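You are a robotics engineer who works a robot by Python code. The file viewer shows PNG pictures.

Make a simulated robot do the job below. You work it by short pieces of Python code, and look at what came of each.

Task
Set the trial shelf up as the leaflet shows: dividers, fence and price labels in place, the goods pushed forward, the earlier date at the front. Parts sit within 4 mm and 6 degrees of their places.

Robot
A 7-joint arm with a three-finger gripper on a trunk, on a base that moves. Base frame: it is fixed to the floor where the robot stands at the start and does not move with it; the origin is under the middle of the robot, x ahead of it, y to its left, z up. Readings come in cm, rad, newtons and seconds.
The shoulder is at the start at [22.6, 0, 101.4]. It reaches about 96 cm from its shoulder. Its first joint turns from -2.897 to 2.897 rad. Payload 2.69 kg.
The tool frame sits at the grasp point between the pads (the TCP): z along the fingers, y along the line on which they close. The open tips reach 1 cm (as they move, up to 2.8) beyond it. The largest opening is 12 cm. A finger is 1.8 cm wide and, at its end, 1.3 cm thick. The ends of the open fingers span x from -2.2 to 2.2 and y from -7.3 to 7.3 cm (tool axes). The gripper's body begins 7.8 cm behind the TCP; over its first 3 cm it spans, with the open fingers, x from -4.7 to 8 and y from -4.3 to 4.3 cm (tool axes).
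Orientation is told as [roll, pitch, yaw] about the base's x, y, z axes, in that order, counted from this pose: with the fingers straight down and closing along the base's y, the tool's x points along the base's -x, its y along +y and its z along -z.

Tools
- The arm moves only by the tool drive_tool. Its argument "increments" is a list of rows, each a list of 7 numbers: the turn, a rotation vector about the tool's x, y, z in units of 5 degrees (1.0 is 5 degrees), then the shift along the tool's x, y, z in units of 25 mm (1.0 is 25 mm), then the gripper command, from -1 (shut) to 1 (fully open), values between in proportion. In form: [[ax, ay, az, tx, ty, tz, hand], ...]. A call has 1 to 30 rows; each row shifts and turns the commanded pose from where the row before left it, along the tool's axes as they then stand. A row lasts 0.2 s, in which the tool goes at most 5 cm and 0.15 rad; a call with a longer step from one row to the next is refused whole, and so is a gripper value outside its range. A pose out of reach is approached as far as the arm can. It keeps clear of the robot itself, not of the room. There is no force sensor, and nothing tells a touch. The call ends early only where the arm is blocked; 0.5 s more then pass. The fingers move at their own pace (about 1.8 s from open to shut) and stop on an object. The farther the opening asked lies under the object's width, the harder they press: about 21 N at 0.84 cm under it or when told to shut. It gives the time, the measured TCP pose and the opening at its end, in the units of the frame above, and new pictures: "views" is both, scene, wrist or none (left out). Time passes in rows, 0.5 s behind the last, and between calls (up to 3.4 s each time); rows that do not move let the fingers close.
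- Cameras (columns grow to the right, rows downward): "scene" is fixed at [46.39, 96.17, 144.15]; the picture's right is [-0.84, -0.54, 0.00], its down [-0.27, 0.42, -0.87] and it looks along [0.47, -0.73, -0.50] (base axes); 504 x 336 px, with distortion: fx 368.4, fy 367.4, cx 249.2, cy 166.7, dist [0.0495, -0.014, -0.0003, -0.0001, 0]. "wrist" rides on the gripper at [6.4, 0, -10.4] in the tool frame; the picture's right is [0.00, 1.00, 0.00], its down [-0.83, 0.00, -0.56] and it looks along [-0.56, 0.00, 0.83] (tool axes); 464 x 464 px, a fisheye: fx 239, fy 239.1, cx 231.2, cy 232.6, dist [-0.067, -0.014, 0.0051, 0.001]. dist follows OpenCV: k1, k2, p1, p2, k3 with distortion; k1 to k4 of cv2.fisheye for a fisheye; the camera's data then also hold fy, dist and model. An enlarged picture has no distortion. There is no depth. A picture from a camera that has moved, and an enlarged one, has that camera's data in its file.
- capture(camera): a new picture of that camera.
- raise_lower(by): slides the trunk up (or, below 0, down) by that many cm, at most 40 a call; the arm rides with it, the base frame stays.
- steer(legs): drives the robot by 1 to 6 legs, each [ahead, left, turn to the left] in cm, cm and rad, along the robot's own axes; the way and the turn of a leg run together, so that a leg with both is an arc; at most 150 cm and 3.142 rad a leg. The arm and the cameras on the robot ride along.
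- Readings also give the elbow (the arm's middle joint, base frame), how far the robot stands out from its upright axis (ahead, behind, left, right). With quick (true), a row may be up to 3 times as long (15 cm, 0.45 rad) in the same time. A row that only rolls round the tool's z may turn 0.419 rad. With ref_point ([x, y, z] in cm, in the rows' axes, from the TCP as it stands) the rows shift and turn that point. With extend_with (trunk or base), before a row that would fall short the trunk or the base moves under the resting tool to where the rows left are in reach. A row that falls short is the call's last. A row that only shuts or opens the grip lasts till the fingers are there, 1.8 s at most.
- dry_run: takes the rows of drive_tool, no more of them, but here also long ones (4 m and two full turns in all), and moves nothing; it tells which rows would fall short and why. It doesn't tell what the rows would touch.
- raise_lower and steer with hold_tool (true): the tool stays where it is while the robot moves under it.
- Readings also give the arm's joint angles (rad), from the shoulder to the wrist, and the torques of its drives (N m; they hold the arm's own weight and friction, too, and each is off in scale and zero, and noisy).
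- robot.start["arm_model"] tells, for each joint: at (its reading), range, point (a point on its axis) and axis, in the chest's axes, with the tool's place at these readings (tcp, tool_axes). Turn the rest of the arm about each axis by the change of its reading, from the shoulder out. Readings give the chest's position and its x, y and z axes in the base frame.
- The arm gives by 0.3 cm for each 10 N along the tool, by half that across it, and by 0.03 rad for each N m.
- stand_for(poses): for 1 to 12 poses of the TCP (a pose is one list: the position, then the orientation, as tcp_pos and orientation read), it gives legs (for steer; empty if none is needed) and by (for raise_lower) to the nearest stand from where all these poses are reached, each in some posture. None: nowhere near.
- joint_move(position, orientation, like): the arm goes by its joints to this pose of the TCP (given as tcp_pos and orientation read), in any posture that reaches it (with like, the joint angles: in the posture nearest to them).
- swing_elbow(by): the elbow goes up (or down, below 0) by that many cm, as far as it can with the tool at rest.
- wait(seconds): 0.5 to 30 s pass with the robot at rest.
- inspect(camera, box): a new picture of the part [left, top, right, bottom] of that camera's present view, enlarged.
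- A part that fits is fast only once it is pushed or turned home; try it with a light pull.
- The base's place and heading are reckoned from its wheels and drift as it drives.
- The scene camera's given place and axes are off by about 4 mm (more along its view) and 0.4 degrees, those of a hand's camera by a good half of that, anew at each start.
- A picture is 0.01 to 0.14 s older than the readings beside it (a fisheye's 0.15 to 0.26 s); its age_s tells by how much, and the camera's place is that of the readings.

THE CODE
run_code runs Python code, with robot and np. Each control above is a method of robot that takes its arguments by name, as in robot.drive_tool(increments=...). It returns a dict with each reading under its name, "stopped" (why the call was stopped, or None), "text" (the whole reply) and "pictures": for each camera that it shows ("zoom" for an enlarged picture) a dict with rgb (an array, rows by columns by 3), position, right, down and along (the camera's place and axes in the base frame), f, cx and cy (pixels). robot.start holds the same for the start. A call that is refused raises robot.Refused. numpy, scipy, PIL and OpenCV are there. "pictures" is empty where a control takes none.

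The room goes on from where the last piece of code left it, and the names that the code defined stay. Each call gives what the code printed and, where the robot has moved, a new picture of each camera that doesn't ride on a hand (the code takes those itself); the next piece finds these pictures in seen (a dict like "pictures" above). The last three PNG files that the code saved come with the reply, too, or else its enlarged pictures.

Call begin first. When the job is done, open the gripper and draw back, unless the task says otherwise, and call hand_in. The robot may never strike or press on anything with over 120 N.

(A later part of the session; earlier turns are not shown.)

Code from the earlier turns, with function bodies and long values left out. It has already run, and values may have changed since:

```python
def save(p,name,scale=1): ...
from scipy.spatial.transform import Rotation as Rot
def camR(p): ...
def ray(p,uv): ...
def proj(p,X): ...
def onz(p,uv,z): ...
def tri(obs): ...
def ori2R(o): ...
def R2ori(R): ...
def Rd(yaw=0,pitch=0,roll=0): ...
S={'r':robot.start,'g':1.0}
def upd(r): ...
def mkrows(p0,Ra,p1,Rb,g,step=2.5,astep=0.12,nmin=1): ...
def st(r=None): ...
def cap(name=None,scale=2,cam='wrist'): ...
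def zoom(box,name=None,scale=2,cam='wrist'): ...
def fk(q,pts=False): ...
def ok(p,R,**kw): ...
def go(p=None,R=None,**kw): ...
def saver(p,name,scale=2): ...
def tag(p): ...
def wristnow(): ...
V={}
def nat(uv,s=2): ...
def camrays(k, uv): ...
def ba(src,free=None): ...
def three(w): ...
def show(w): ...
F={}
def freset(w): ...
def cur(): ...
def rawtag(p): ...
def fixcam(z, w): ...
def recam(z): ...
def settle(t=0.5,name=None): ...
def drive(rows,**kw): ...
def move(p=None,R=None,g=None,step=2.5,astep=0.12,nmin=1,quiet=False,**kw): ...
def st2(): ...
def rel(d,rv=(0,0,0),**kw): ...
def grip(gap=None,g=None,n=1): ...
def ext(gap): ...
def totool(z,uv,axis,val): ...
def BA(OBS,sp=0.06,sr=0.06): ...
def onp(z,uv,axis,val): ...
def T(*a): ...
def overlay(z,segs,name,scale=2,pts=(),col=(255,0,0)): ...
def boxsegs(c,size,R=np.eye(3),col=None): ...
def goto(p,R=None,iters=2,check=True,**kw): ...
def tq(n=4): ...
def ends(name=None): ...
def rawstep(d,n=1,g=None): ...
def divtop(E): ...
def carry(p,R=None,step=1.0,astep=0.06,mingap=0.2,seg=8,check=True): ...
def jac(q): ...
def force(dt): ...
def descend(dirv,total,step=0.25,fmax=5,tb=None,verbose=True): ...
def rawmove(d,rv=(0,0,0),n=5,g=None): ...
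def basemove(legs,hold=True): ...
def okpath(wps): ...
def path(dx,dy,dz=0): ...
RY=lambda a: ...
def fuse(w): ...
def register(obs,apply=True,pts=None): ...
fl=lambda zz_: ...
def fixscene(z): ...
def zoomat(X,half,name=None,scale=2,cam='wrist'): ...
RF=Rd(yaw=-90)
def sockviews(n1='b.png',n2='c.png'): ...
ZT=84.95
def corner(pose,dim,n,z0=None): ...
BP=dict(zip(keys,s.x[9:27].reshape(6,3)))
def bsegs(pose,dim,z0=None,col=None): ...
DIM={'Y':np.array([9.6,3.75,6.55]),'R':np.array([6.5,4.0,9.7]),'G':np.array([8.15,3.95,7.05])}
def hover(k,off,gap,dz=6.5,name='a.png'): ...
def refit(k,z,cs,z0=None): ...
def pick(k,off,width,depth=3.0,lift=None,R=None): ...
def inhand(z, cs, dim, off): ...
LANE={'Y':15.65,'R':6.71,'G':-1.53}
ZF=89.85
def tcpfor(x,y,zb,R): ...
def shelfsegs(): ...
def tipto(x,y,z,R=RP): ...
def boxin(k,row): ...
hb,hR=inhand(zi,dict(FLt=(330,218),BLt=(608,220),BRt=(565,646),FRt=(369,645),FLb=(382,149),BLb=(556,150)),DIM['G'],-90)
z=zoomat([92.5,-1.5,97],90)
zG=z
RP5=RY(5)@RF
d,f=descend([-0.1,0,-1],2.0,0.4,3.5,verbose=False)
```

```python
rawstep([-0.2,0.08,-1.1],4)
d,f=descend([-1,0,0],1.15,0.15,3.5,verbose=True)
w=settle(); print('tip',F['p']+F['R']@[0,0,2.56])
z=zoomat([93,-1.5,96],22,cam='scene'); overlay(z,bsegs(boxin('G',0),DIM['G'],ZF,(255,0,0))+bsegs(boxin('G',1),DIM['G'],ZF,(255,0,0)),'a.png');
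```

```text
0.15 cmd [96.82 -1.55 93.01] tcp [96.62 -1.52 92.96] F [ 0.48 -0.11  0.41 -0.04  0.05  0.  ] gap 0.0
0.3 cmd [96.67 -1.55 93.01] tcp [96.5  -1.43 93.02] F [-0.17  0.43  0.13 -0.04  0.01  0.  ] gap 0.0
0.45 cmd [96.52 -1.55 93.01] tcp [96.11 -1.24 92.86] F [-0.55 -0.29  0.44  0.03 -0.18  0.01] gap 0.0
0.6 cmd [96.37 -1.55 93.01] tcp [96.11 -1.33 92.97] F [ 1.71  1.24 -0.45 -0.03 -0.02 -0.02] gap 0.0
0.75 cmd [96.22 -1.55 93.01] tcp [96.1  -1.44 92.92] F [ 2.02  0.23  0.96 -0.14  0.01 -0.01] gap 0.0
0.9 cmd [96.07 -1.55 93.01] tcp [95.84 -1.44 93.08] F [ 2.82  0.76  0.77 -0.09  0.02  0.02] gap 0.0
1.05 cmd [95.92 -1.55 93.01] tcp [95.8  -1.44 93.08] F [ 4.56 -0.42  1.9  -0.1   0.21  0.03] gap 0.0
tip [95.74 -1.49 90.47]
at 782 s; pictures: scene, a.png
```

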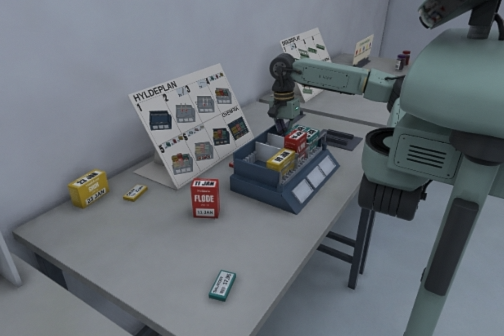

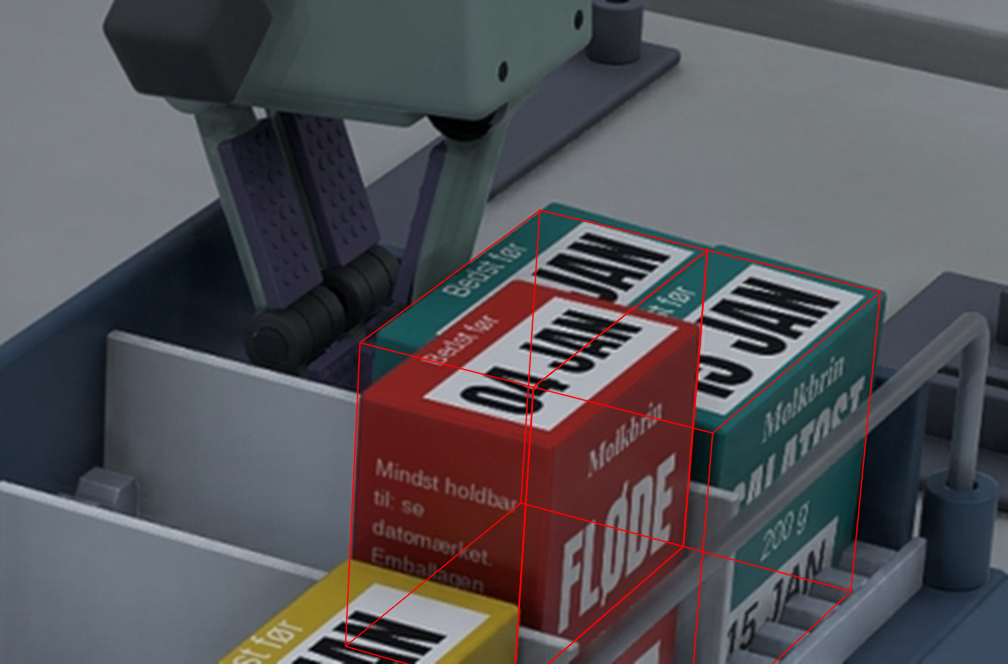

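```python
rawstep([0.9,0,0],6); settle(); w=rel([0.3,0,14],step=1.5)
w=go([93,-2,108],Rd(yaw=-90),g=0.5)
z=zoomat([90,0,97],100); overlay(z,bsegs(boxin('G',0),DIM['G'],ZF,(255,0,0))+bsegs(boxin('G',1),DIM['G'],ZF,(255,0,0)),'b.png')
zh=hover('R11',0,9.5)
```

```text
t 787.2 P [ 96.97  -1.61 107.12] ori [ -5.1   -0.2  -90.17] gap 0.0 q [ 1.41  1.96 -1.27  1.49 -1.18  1.97 -1.38] inn [-0.15 -0.15  0.2 ] [-0.01 -0.12 -0.02]
innovation [-0.03 -0.04 -0.16] [ 0.38 -0.09  0.27]
t 788.6 P [ 92.97  -2.04 107.84] ori [  0.09   0.38 -89.73] gap 8.95 q [ 1.58  1.94 -1.18  1.64 -1.14  1.9  -1.37] inn [-0.03 -0.04 -0.16] [ 0.38 -0.09  0.27]
innovation [ 0.17  0.41 -0.12] [-0.28 -0.08 -0.14]
innovation [-0.17 -0.24  0.08] [-0.   -0.1   0.22]
t 795.3 P [ 99.34  35.71 101.21] ori [  0.06  -0.06 -60.15] gap 9.51 q [ 0.83  1.94 -1.27  1.88 -1.13  1.72 -0.96] inn [ 0.05 -0.13  0.01] [-0.04 -0.16 -0.35]
at 795 s; pictures: scene, b.png, a.png
```

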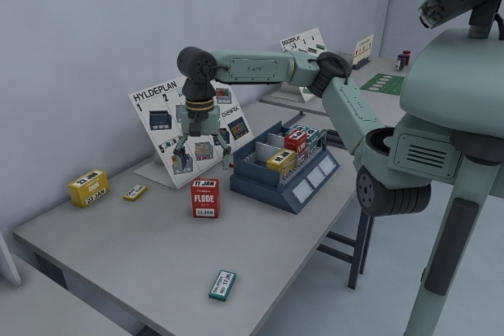

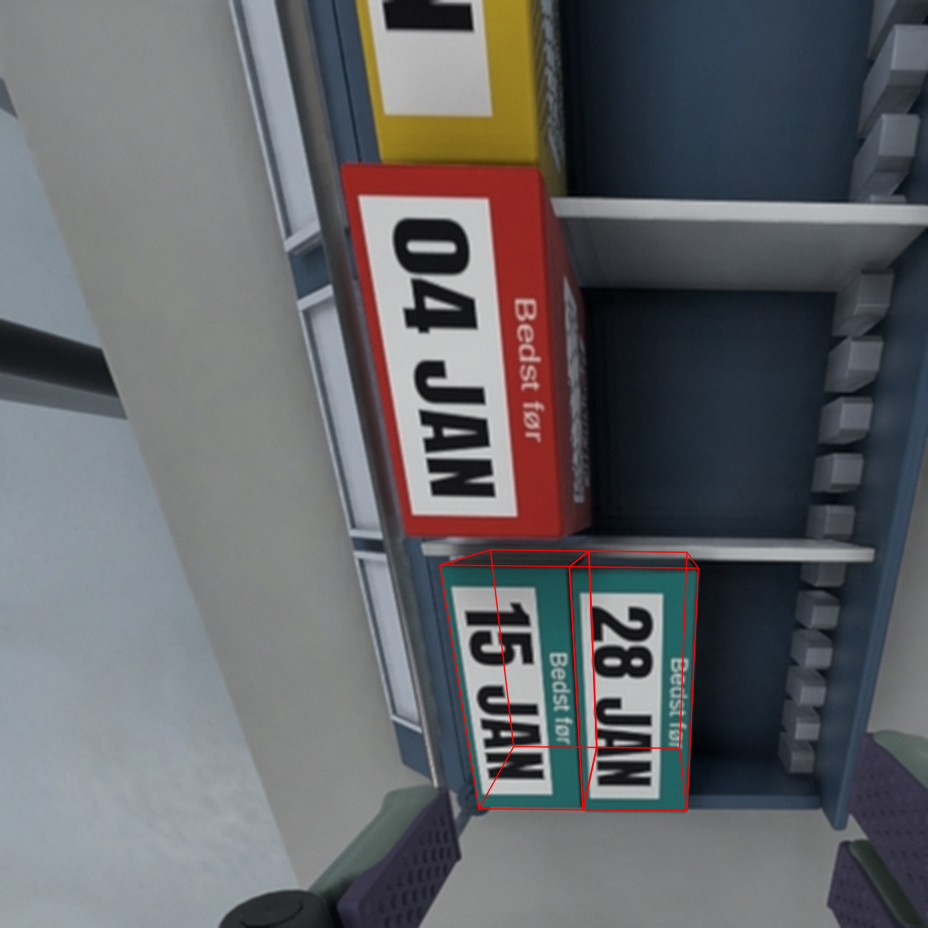

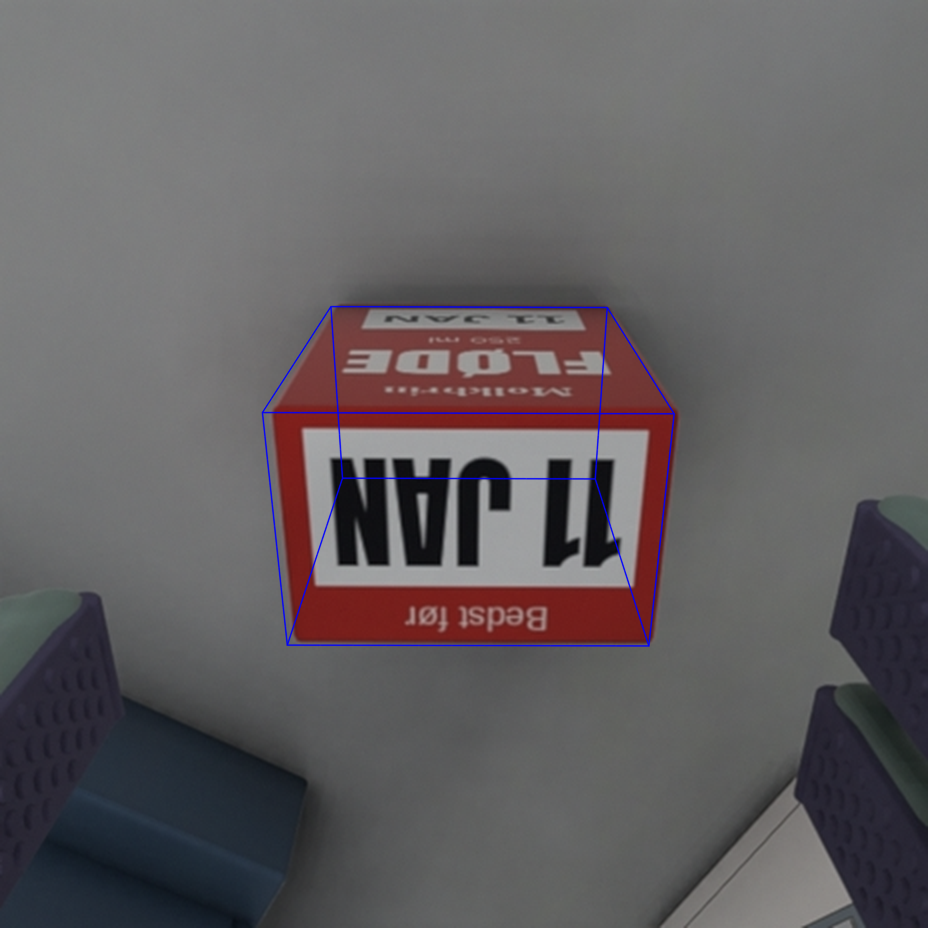

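```python
p=refit('R11',zh,dict(FRt=(272,411),FLt=(678,413),BLt=(653,643),BRt=(296,642)))
BP['R11']=p+0.4*np.array([np.cos(np.radians(p[2])),np.sin(np.radians(p[2])),0])
pick('R11',0,6.58,depth=2.1)
w=carry([F['p'][0],F['p'][1],109],mingap=6); st2()
zi=zoomat(F['p'],115,'a.png')
```

```text
R11 c [99.41 35.86 94.7 ] psi -60.03 w,d 6.49 4.06
t 797.6 P [99.61 35.52 97.97] ori [  0.04   0.01 -59.92] gap 8.11 q [ 0.83  1.9  -1.32  1.92 -1.18  1.68 -0.96] inn [ 0.01  0.01 -0.03] [ 0.06 -0.08  0.27]
t 800.0 P [99.6  35.51 95.17] ori [ -0.07   0.11 -60.07] gap 8.11 q [ 0.84  1.86 -1.37  1.95 -1.22  1.64 -0.94] inn [-0.03 -0.01 -0.03] [ 0.17  0.33 -0.13]
gap 6.6
t 805.2 P [99.61 35.51 96.67] ori [ -0.16   0.2  -60.11] gap 6.6 q [ 0.83  1.88 -1.34  1.93 -1.19  1.67 -0.95] inn [0.04 0.   0.  ] [ 0.07  0.29 -0.08]
t 809.7 P [ 99.58  35.53 108.98] ori [ -0.26   0.29 -60.13] gap 6.6 q [ 0.8   2.03 -1.18  1.72 -1.03  1.85 -1.  ] inn [-0.04  0.03 -0.03] [ 0.04  0.16 -0.02]
at 810 s; pictures: scene, a.png
```

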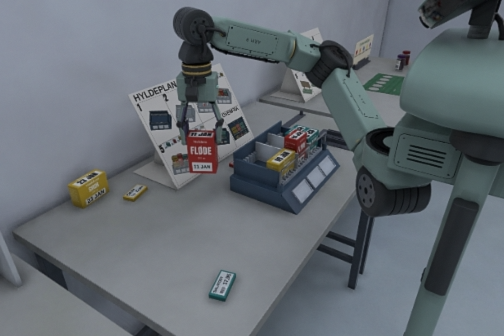

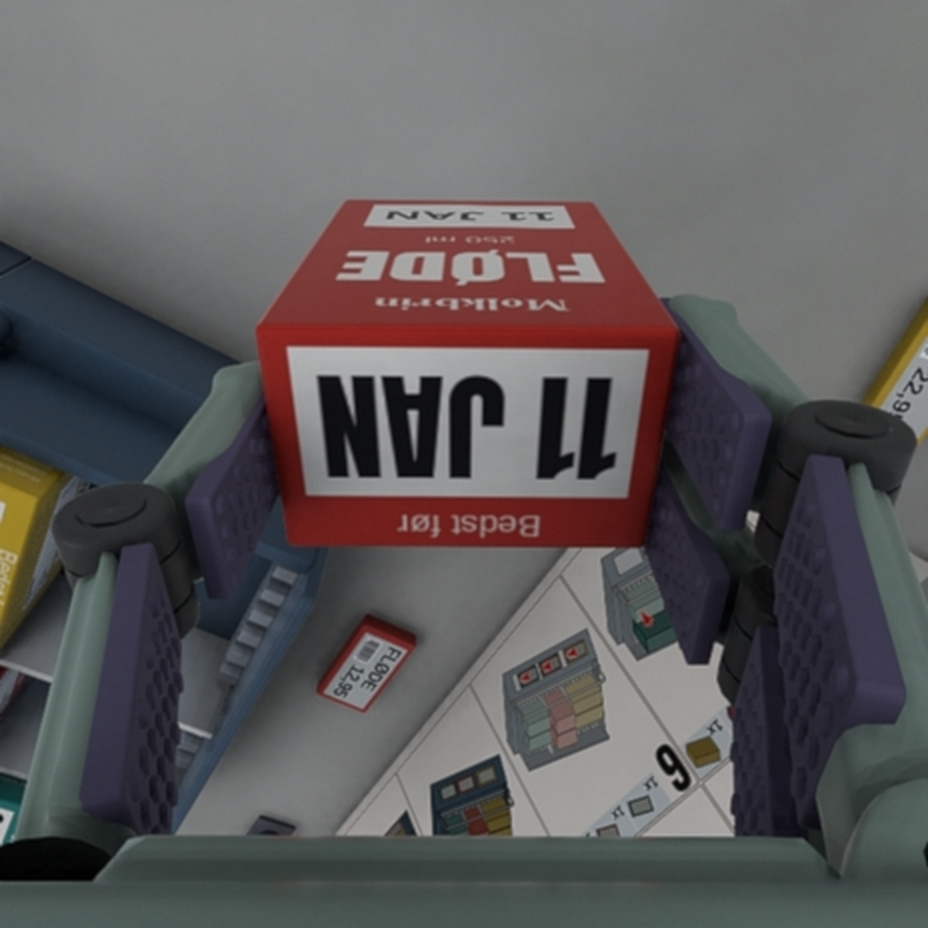

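```python
hb,hR=inhand(zi,dict(FRt=(256,326),FLt=(681,329),BLt=(645,547),BRt=(287,546),FRb=(346,200),FLb=(594,202)),DIM['R'],0)
carry([95,24,109],Rd(),step=1.5,astep=0.08,mingap=6)
carry(tcpfor(93.8,LANE['R'],98.7,Rd()),Rd(),step=1.3,mingap=6)
w=goto(tcpfor(93.6,LANE['R'],96.4,Rd()),Rd(),step=0.7)
z=zoomat([90,6.7,97],100); overlay(z,shelfsegs()+bsegs(boxin('R',0),DIM['R'],ZF,(0,0,255)),'a.png')
z=zoomat([92,6.7,98],26,'b.png',cam='scene')
```

```text
in hand [ 0.32  0.05 10.26] [-0.15 -0.35  0.05] rms 0.49
innovation [-0.16 -0.04 -0.03] [-0.01  0.4  -0.03]
t 823.4 P [ 93.92   6.64 106.67] ori [-0.07 -0.11 -0.01] gap 6.6 q [ 1.48  1.89 -1.11  1.81 -1.13  1.91 -2.67] inn [ 0.   -0.05  0.04] [-0.19 -0.27 -0.03]
at 823 s; pictures: scene, a.png, b.png
```

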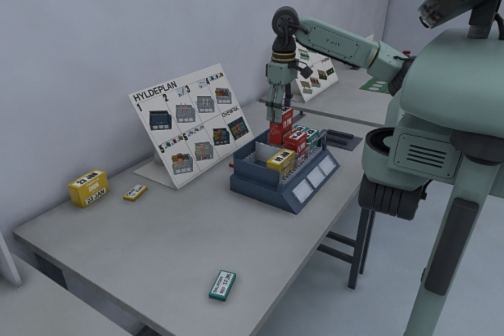

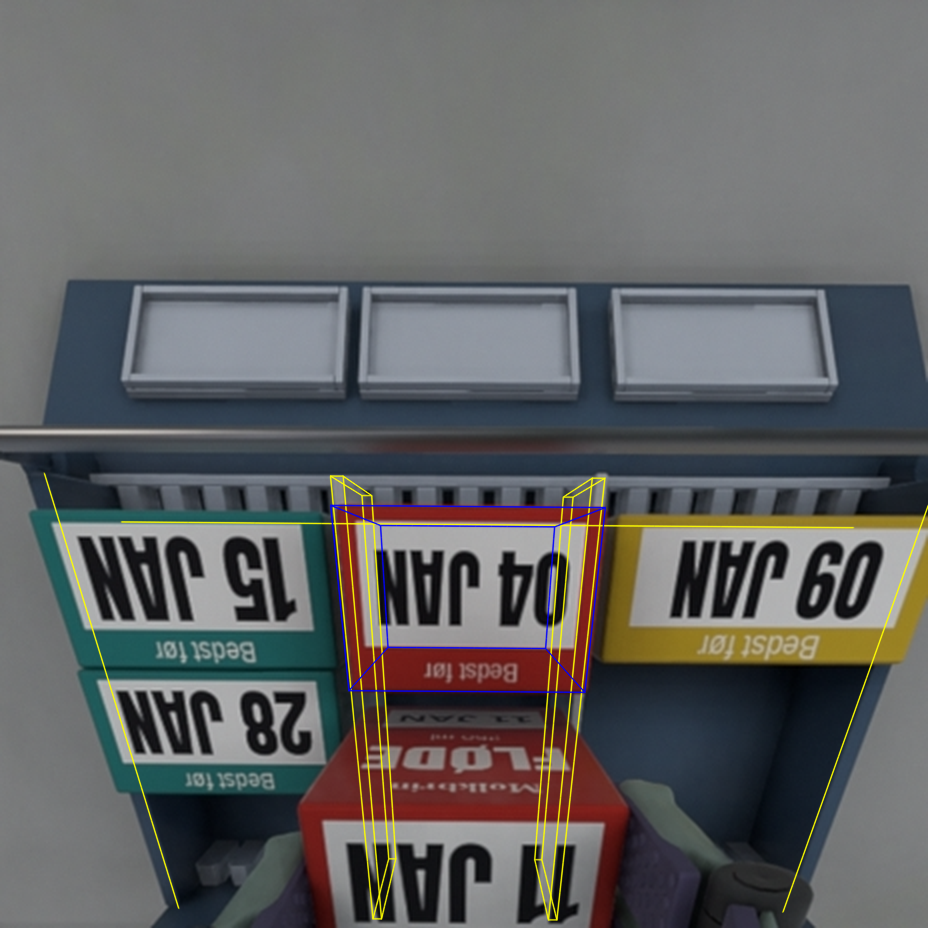

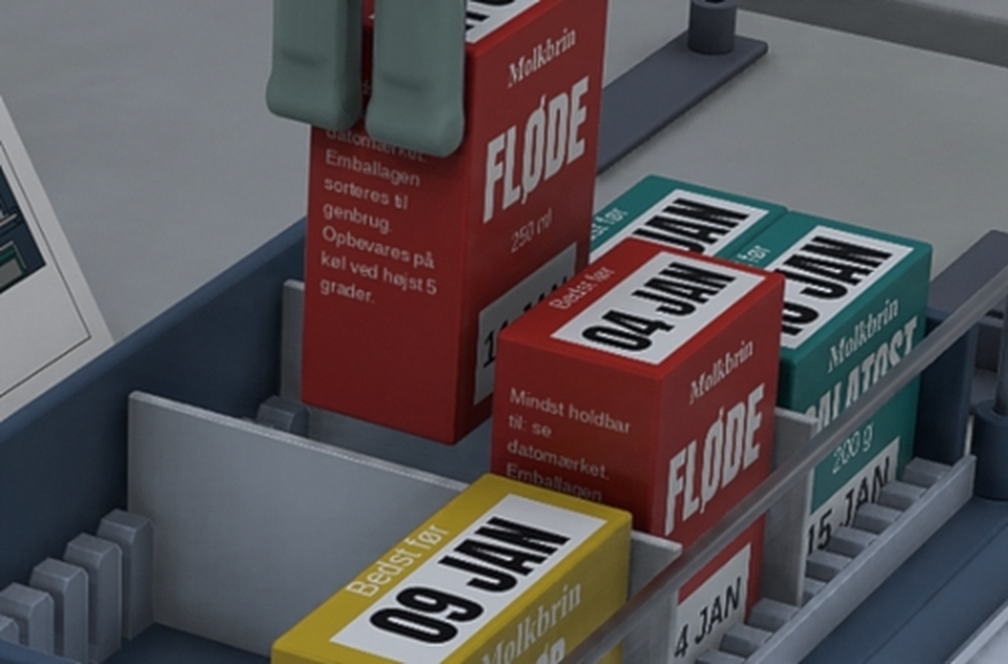

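```python
rawstep([0,0.04,0])
d,f=descend([0,0,-1],6.2,0.5,4,verbose=False); print(d,f); w=settle(); print('bottom',F['p']+F['R']@hb)
assert d>6.1
w=goto(tcpfor(92.75,LANE['R'],ZF+0.25,Rd()),Rd(),iters=1,step=0.2); print('bottom',F['p']+F['R']@hb)
z=zoomat([90.6,6.7,99.6],75,'a.png')
zoomat([91,8,97],18,'b.png',cam='scene');
```

```text
6.2 [ 0.23  0.02 -0.03 -0.02 -0.01  0.  ]
bottom [93.69  6.65 90.24]
t 841.6 P [ 93.06   6.67 100.34] ori [0.11 0.   0.01] gap 6.6 q [ 1.53  1.8  -1.18  1.95 -1.2   1.83 -2.64] inn [-0.04  0.03 -0.04] [0.3  0.   0.02]
bottom [92.74  6.74 90.09]
at 842 s; pictures: scene, a.png, b.png
```

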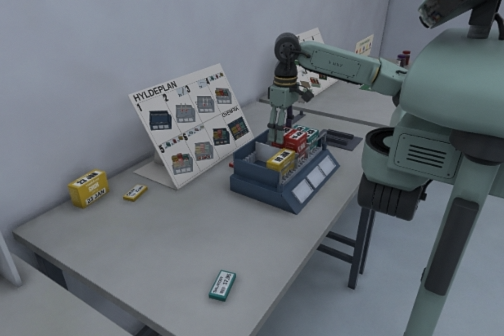

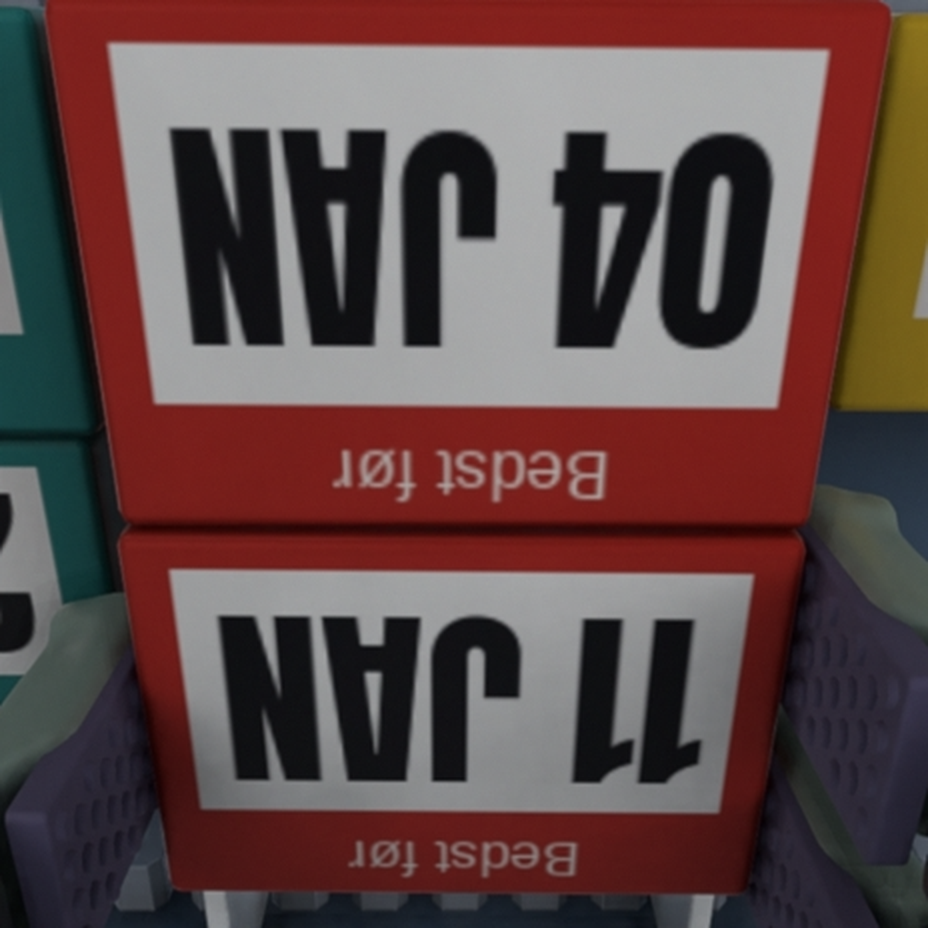

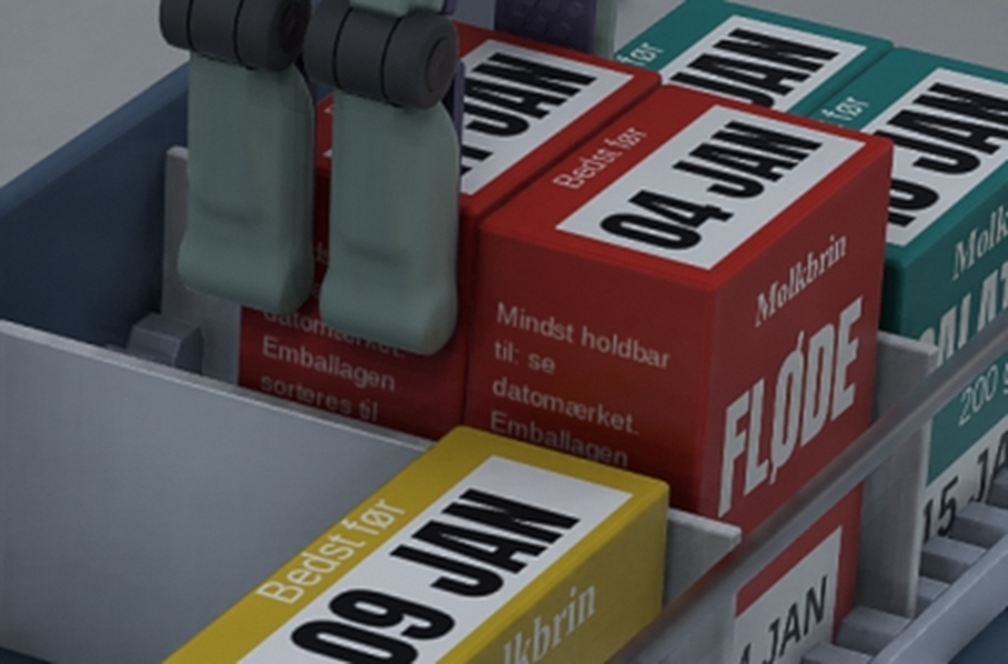

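```python
rawstep([-0.04,0,0])
d,f=descend([0,0,-1],0.7,0.15,4,verbose=False); print(d,f)
rawstep([0,0,0.12],1); w=grip(7.6); w=rel([0,0,8],step=1.2)
z=zoomat([90,5,97],110); overlay(z,sum([bsegs(boxin(k,r),DIM[k],ZF,(0,0,255)) for k,r in [('G',0),('G',1),('R',0),('R',1),('Y',0)]],[]),'b.png')
go([100,35,108],Rd(),g=1,quiet=True)
RT=lambda yaw,t:Rot.from_euler('z',yaw,degrees=True).as_matrix()@Rd(pitch=-t)
print(ok([120,47,102],RT(5,25)))
w=go([120,47,102],RT(5,25)); w=rel([0,0,-0.5]); save(w,'a.png',2); V['S']=w
V['S1']=zoomat([130,47,89],70); overlay(V['S1'],bsegs(BP['Y23'],DIM['Y']),'c.png',col=(0,0,255));
```

```text
0.3 [1.58 0.43 5.37 0.12 0.16 0.03]
t 848.8 P [ 93.03   6.57 108.14] ori [ 0.11  0.09 -0.08] gap 7.55 q [ 1.5   1.92 -1.09  1.8  -1.09  1.93 -2.67] inn [-0.02 -0.1   0.  ] [-0.05  0.07 -0.07]
every row is in reach
innovation [-0.3   0.16  0.22] [-0.01  0.1   0.31]
t 855.1 P [119.7   47.16 102.22] ori [ -0.   -24.9    5.31] gap 12.0 q [ 0.39  1.92 -1.46  1.4  -1.59  1.48 -2.21] inn [-0.3   0.16  0.22] [-0.01  0.1   0.31]
t 856.1 P [119.71  47.18 101.71] ori [ -0.02 -24.88   5.32] gap 12.0 q [ 0.4   1.92 -1.47  1.4  -1.59  1.47 -2.2 ] inn [ 0.02  0.05 -0.02] [-0.03  0.02  0.01]
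at 856 s; pictures: scene, b.png, a.png, c.png
```

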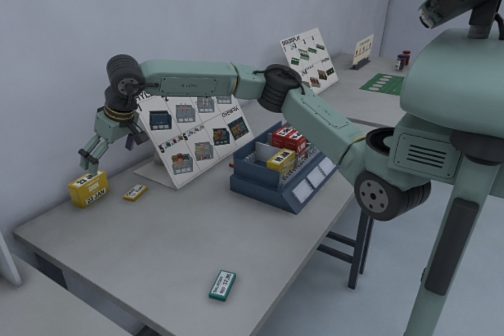

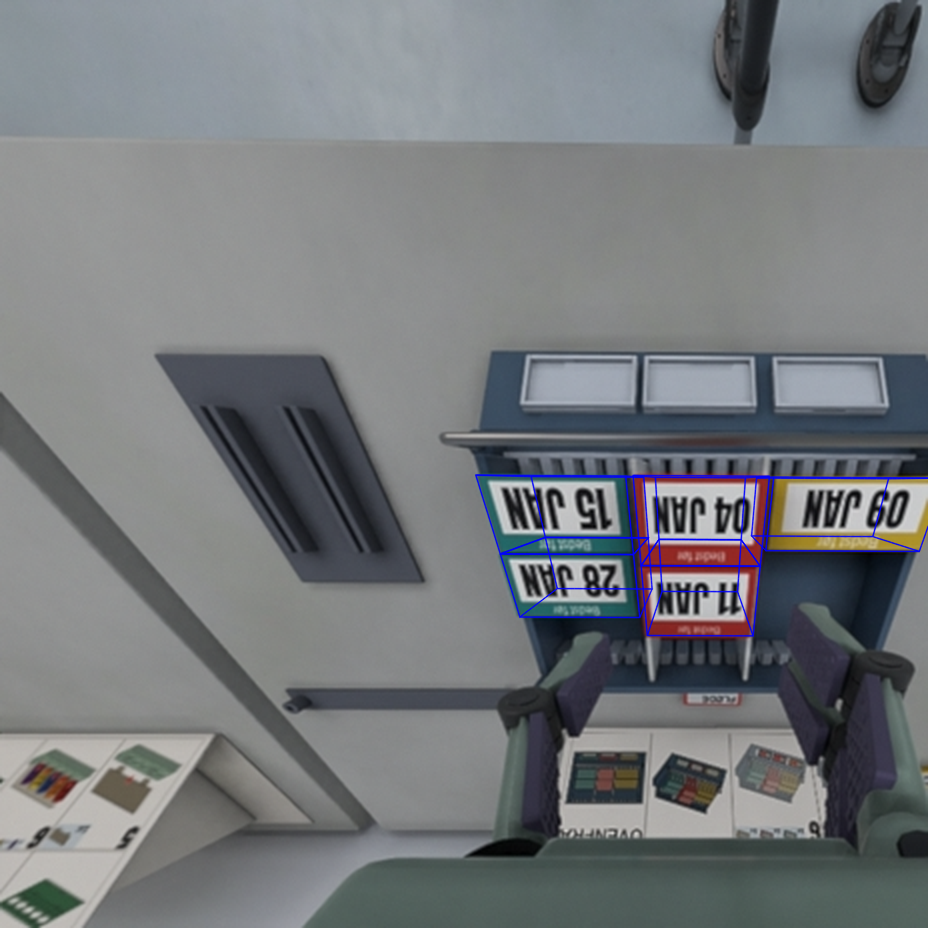

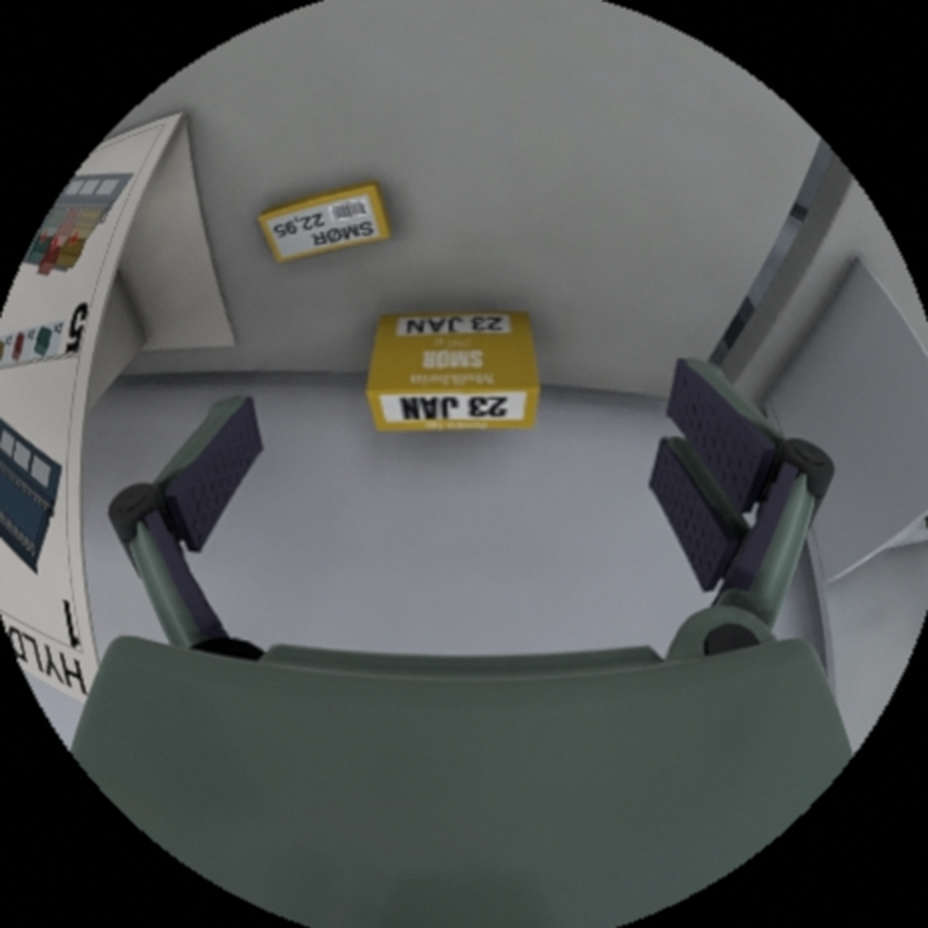

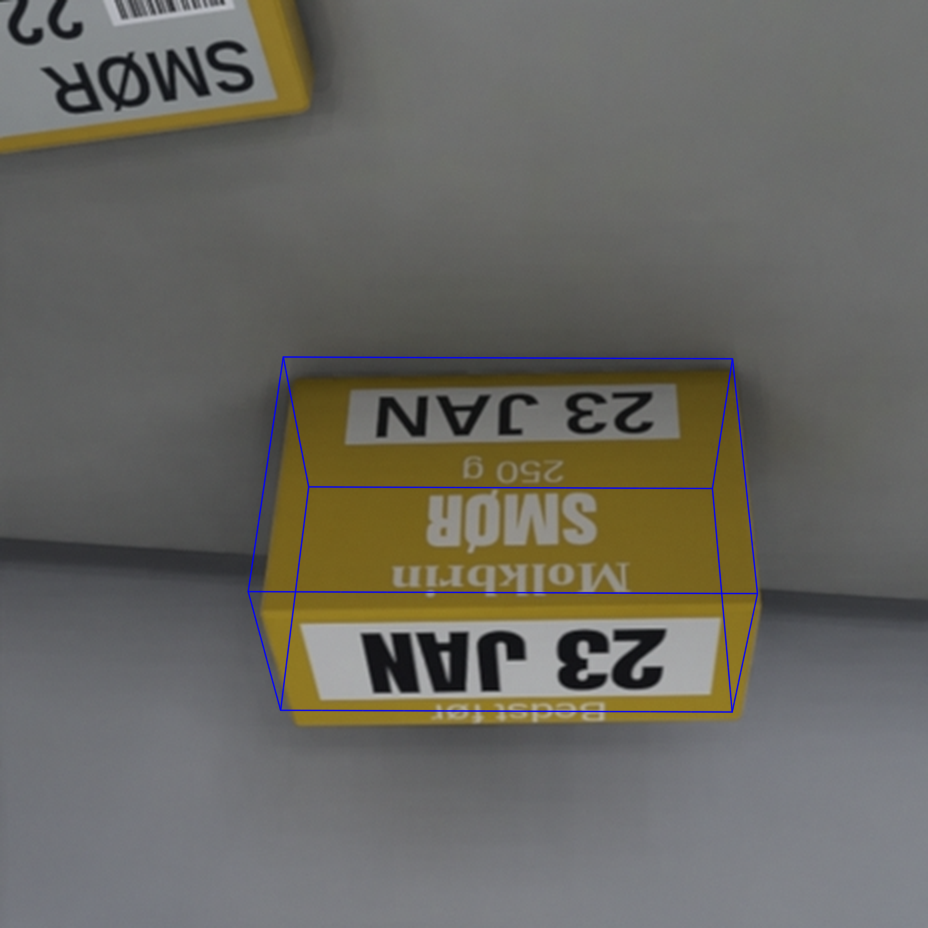

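```python
print('rear edge',onp(V['S1'],(0,538),2,ZT),onp(V['S1'],(927,602),2,ZT))
print('bottom',onp(V['S1'],(291,378),2,ZT),onp(V['S1'],(730,370),2,ZT))
p=refit('Y23',V['S1'],dict(FRt=(261,611),FLt=(761,603),BLt=(738,719),BRt=(296,726)))
RY23=RT(p[2],30); zt=RY23[:,2]
tg=np.array([p[0],p[1],ZT+6.6-1.0])-np.array([np.cos(np.radians(p[2])),np.sin(np.radians(p[2])),0])*0.4
print(tg, okpath([(tg-zt*7,RY23),(tg,RY23),(tg+[0,0,1.5],RY23),([105,48,tg[2]+1.5],RY23)]))
w=goto(tg-zt*6,RY23,iters=1,step=1.5); print(S['r']['elbow'])
z=zoomat([p[0],p[1],ZT+6],100); overlay(z,bsegs(BP['Y23'],DIM['Y']),'a.png',col=(0,0,255));
```

```text
rear edge [135.94  35.24  84.95] [135.94  59.22  84.95]
bottom [130.13  42.81  84.95] [128.95  52.33  84.95]
Y23 c [131.42  47.88  91.55] psi 7.35 w,d 9.63 3.82
[131.02  47.83  90.55] every row is in reach
t 859.3 P [128.    47.38  95.74] ori [ -0.12 -30.1    7.42] gap 12.0 q [ 0.3   1.8  -1.57  1.19 -1.73  1.28 -2.34] inn [-0.08 -0.13 -0.02] [-0.19 -0.23  0.03]
[90.92, 20.18, 112.21]
at 859 s; pictures: scene, a.png
```

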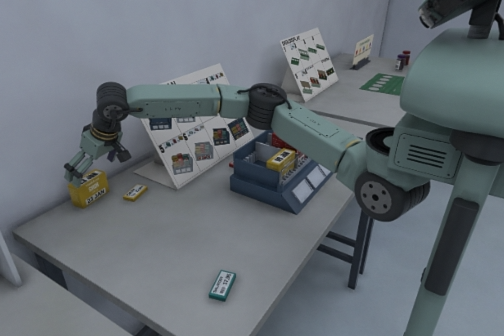

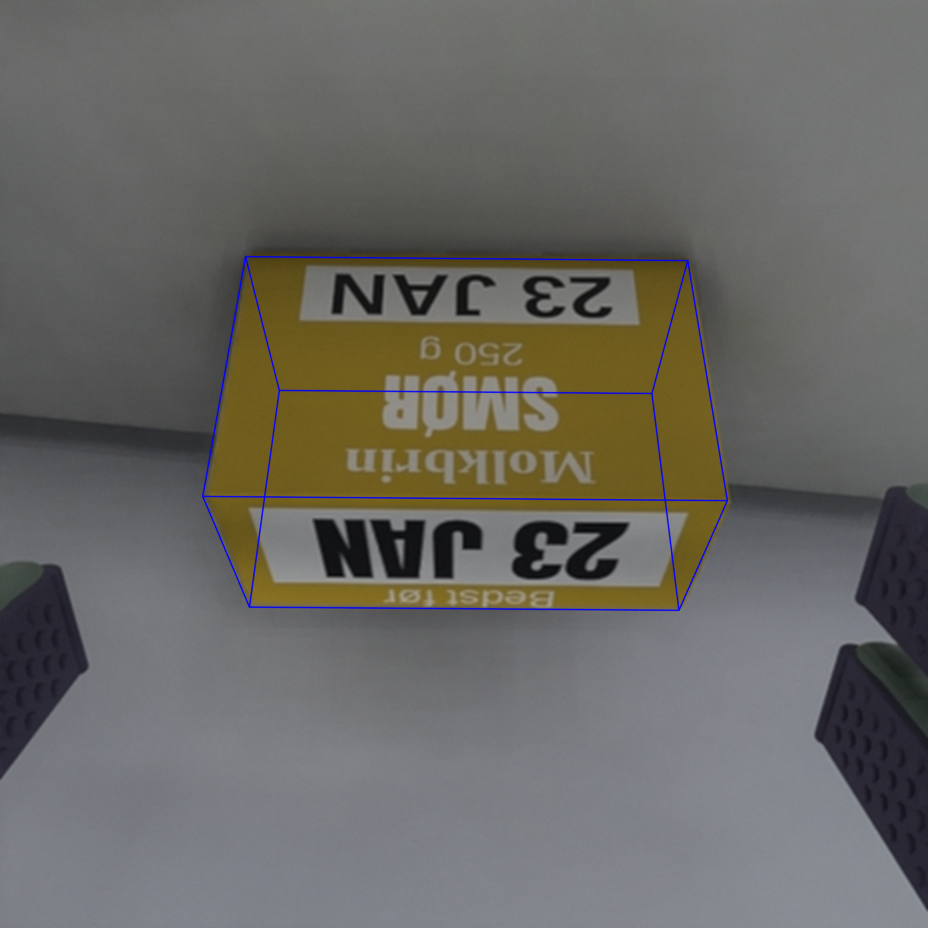

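```python
w=goto(tg,RY23,iters=1,step=1.0,g=11.6/6-1); print(S['r']['elbow'])
grip(10.1); w=grip(8.7); w=grip(8.7,n=2); print('gap',w['gap']); z0=F['p'][2]
carry(F['p']+[0,0,1.5],step=0.5,mingap=9.2); save(S['w'],'a.png',2)
carry([118,49.5,z0+1.5],step=1.2,mingap=9.2)
w=carry([103,48,z0+1.2],RT(0,30),step=1.2,mingap=9.2); st2(); print(S['r']['elbow'])
d,f=descend([0,0,-1],1.7,0.2,4,verbose=False); print(d,f,z0,F['p'])
rawstep([0,0,0.12],1); w=grip(11.6); w=rel(-F['R'][:,2]*7,step=1.2)
BP['Y23']=np.array([103.4,48,0])
zh=hover('Y23',-90,7.5,dz=7,name='b.png')
```

```text
t 862.4 P [131.06  47.84  90.55] ori [  0.12 -29.99   7.28] gap 11.6 q [ 0.23  1.72 -1.62  1.04 -1.76  1.2  -2.4 ] inn [0.1  0.03 0.01] [ 0.24  0.06 -0.02]
[92.16, 22.88, 109.12]
gap 9.71
t 876.6 P [102.95  48.1   91.69] ori [ -0.15 -29.99  -0.03] gap 9.71 q [ 0.55  1.89 -1.51  2.13 -1.79  1.46 -1.52] inn [-0.06  0.12 -0.08] [-0.14  0.01 -0.12]
[87.09, 12.17, 115.59]
1.4 [-0.23 -0.28  6.5  -0.15  0.02 -0.05] 90.55471112410244 [102.95  48.1   90.29]
t 888.8 P [99.41 48.   96.44] ori [ -0.21 -30.21   0.07] gap 11.57 q [ 0.56  1.89 -1.35  2.19 -1.71  1.6  -1.5 ] inn [-0.11 -0.07  0.03] [-0.01 -0.13  0.03]
t 894.8 P [103.42  48.    98.55] ori [ -0.06   0.05 -89.95] gap 7.53 q [ 0.44  1.87 -1.37  1.64 -1.25  1.74 -0.33] inn [0.05 0.01 0.  ] [0.12 0.13 0.12]
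at 895 s; pictures: scene, a.png, b.png
```

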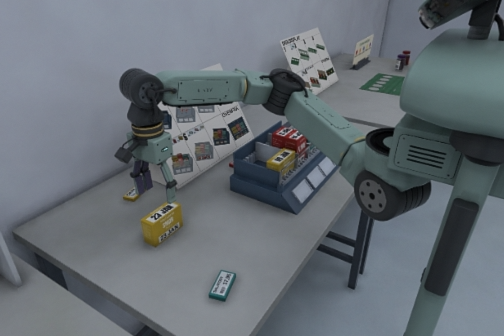

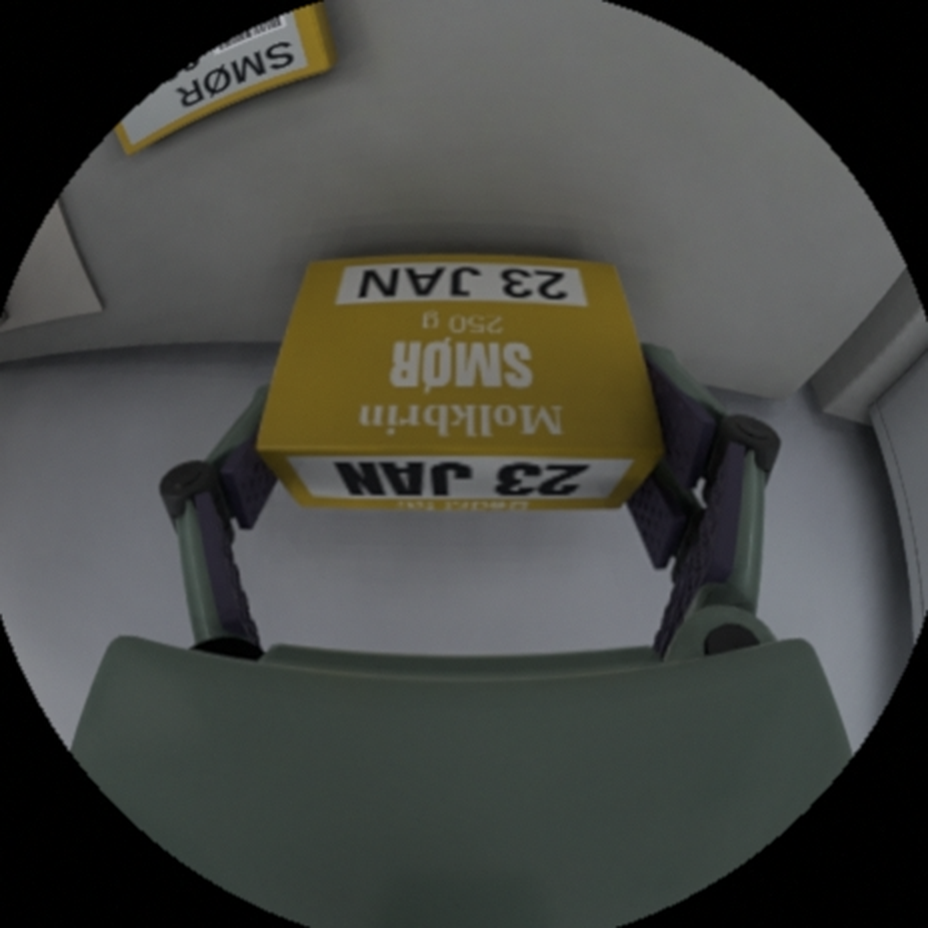

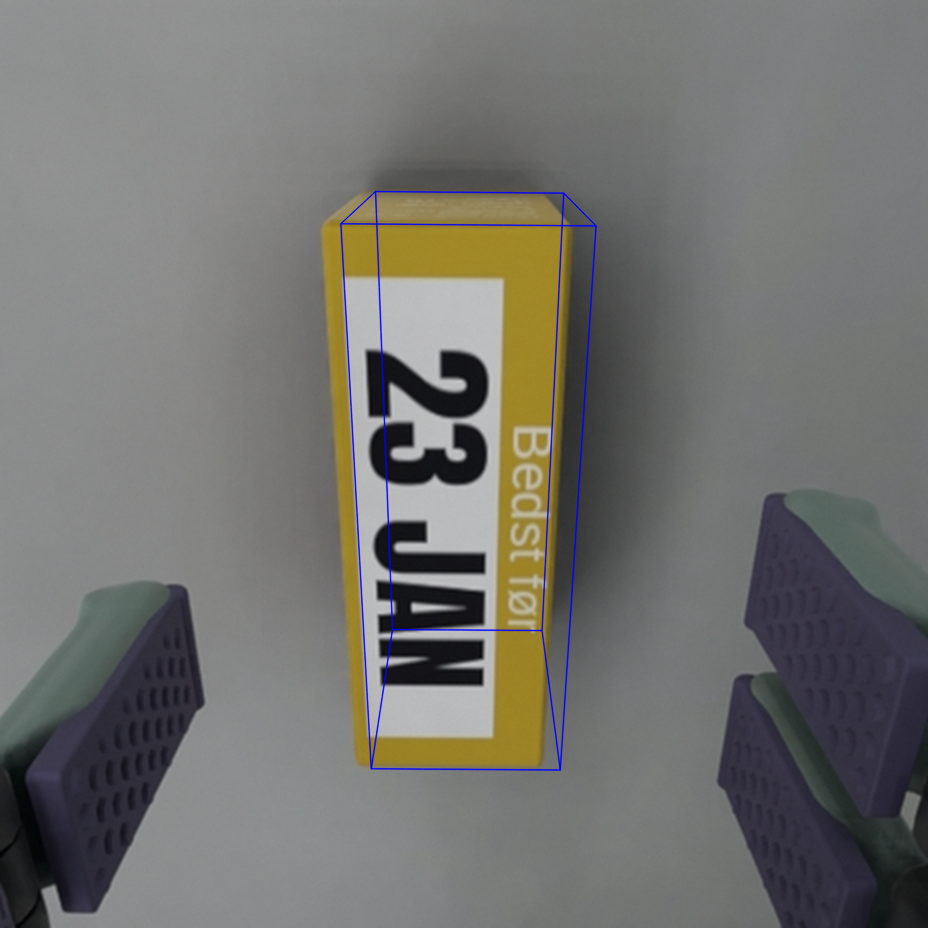

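```python
DIM['Y'][0]=9.7
refit('Y23',zh,dict(FLt=(322,223),BLt=(571,224),BRt=(542,767),FRt=(355,767)))
pick('Y23',-90,3.82,depth=2.3)
w=carry([F['p'][0],F['p'][1],105.5],mingap=3.2); st2()
zi=zoomat(F['p']+F['R']@[0.5,0,0],120,'a.png')
```

```text
Y23 c [103.07  48.03  91.55] psi -0.11 w,d 9.64 3.75
t 897.1 P [103.06  48.03  95.04] ori [  0.07  -0.05 -90.16] gap 5.39 q [ 0.46  1.83 -1.42  1.7  -1.29  1.69 -0.29] inn [-0.02  0.01 -0.  ] [-0.12 -0.18 -0.13]
t 899.5 P [103.08  48.03  92.03] ori [  0.05  -0.06 -90.17] gap 5.39 q [ 0.46  1.79 -1.46  1.73 -1.33  1.65 -0.28] inn [ 0.04  0.01 -0.05] [-0.16 -0.12 -0.15]
gap 3.79
t 904.7 P [103.08  48.08  93.52] ori [  0.07  -0.08 -90.19] gap 3.79 q [ 0.46  1.81 -1.44  1.72 -1.31  1.67 -0.29] inn [-0.    0.14 -0.03] [-0.06 -0.06 -0.05]
t 909.0 P [103.04  48.1  105.48] ori [  0.12  -0.11 -90.24] gap 3.79 q [ 0.42  1.97 -1.3   1.54 -1.17  1.83 -0.35] inn [-0.05  0.02 -0.03] [-0.03 -0.06 -0.06]
at 909 s; pictures: scene, a.png
```

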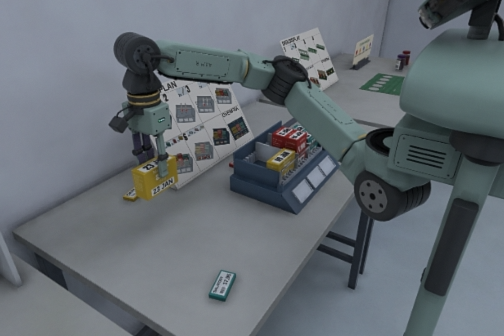

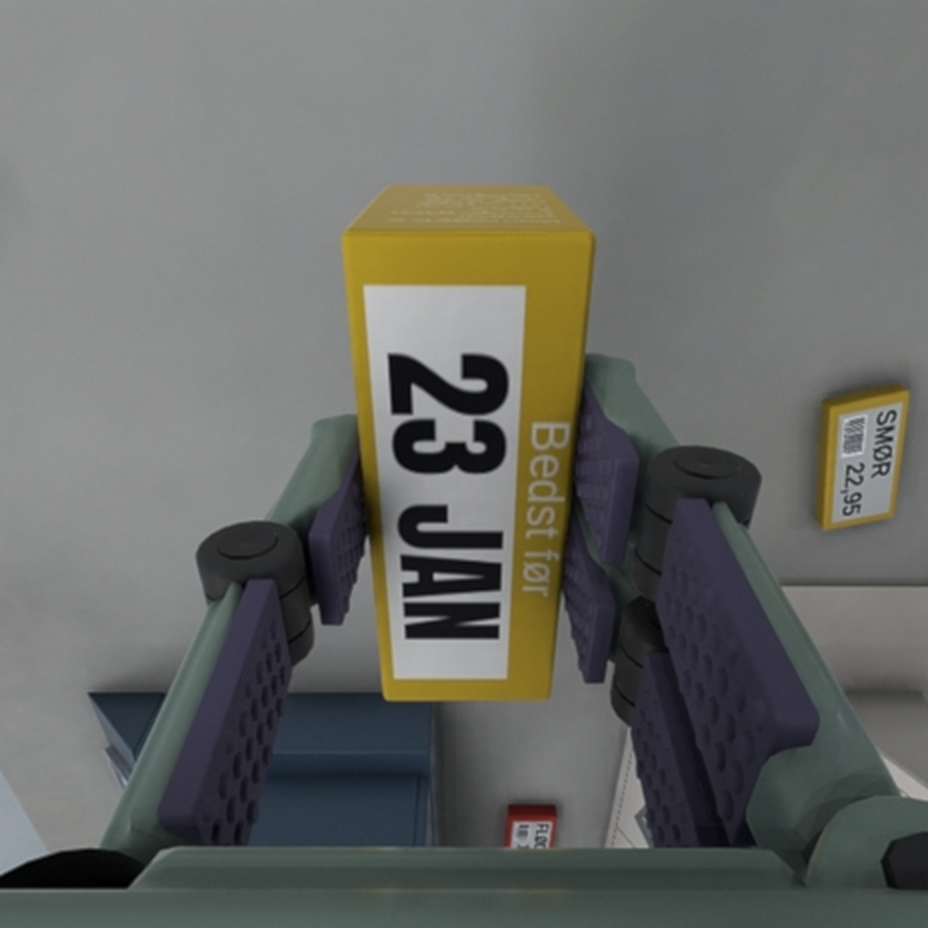

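```python
hb,hR=inhand(zi,dict(FLt=(341,233),BLt=(595,235),BRt=(550,701),FRt=(384,700),FLb=(387,185),BLb=(548,186)),DIM['Y'],-90)
carry([94,28,105.5],RF,step=1.5,mingap=3.2)
carry(tcpfor(94.05,LANE['Y']+0.1,98.4,RF),RF,step=1.0,mingap=3.2)
w=goto(tcpfor(94.05,LANE['Y']+0.04,96.3,RF),RF,step=0.7)
z=zoomat([94,19,95],75); overlay(z,shelfsegs()+bsegs(boxin('Y',0),DIM['Y'],ZF,(0,0,255)),'a.png')
z=zoomat([93,15,96],26,cam='scene'); overlay(z,boxsegs(F['p']+F['R']@hb+[0,0,3.3],[3.82,9.68,6.6],col=(255,0,0)),'b.png');
```

```text
in hand [-0.01 -0.    7.03] [ 0.18  0.18 -0.11] rms 0.49
innovation [ 0.06 -0.06 -0.01] [-0.29 -0.05 -0.36]
t 922.8 P [ 94.07  15.7  103.34] ori [  0.05   0.04 -89.94] gap 3.79 q [ 1.37  1.88 -1.12  1.98 -1.09  1.83 -0.83] inn [0.04 0.01 0.02] [ 0.11 -0.13  0.14]
at 923 s; pictures: scene, a.png, b.png
```

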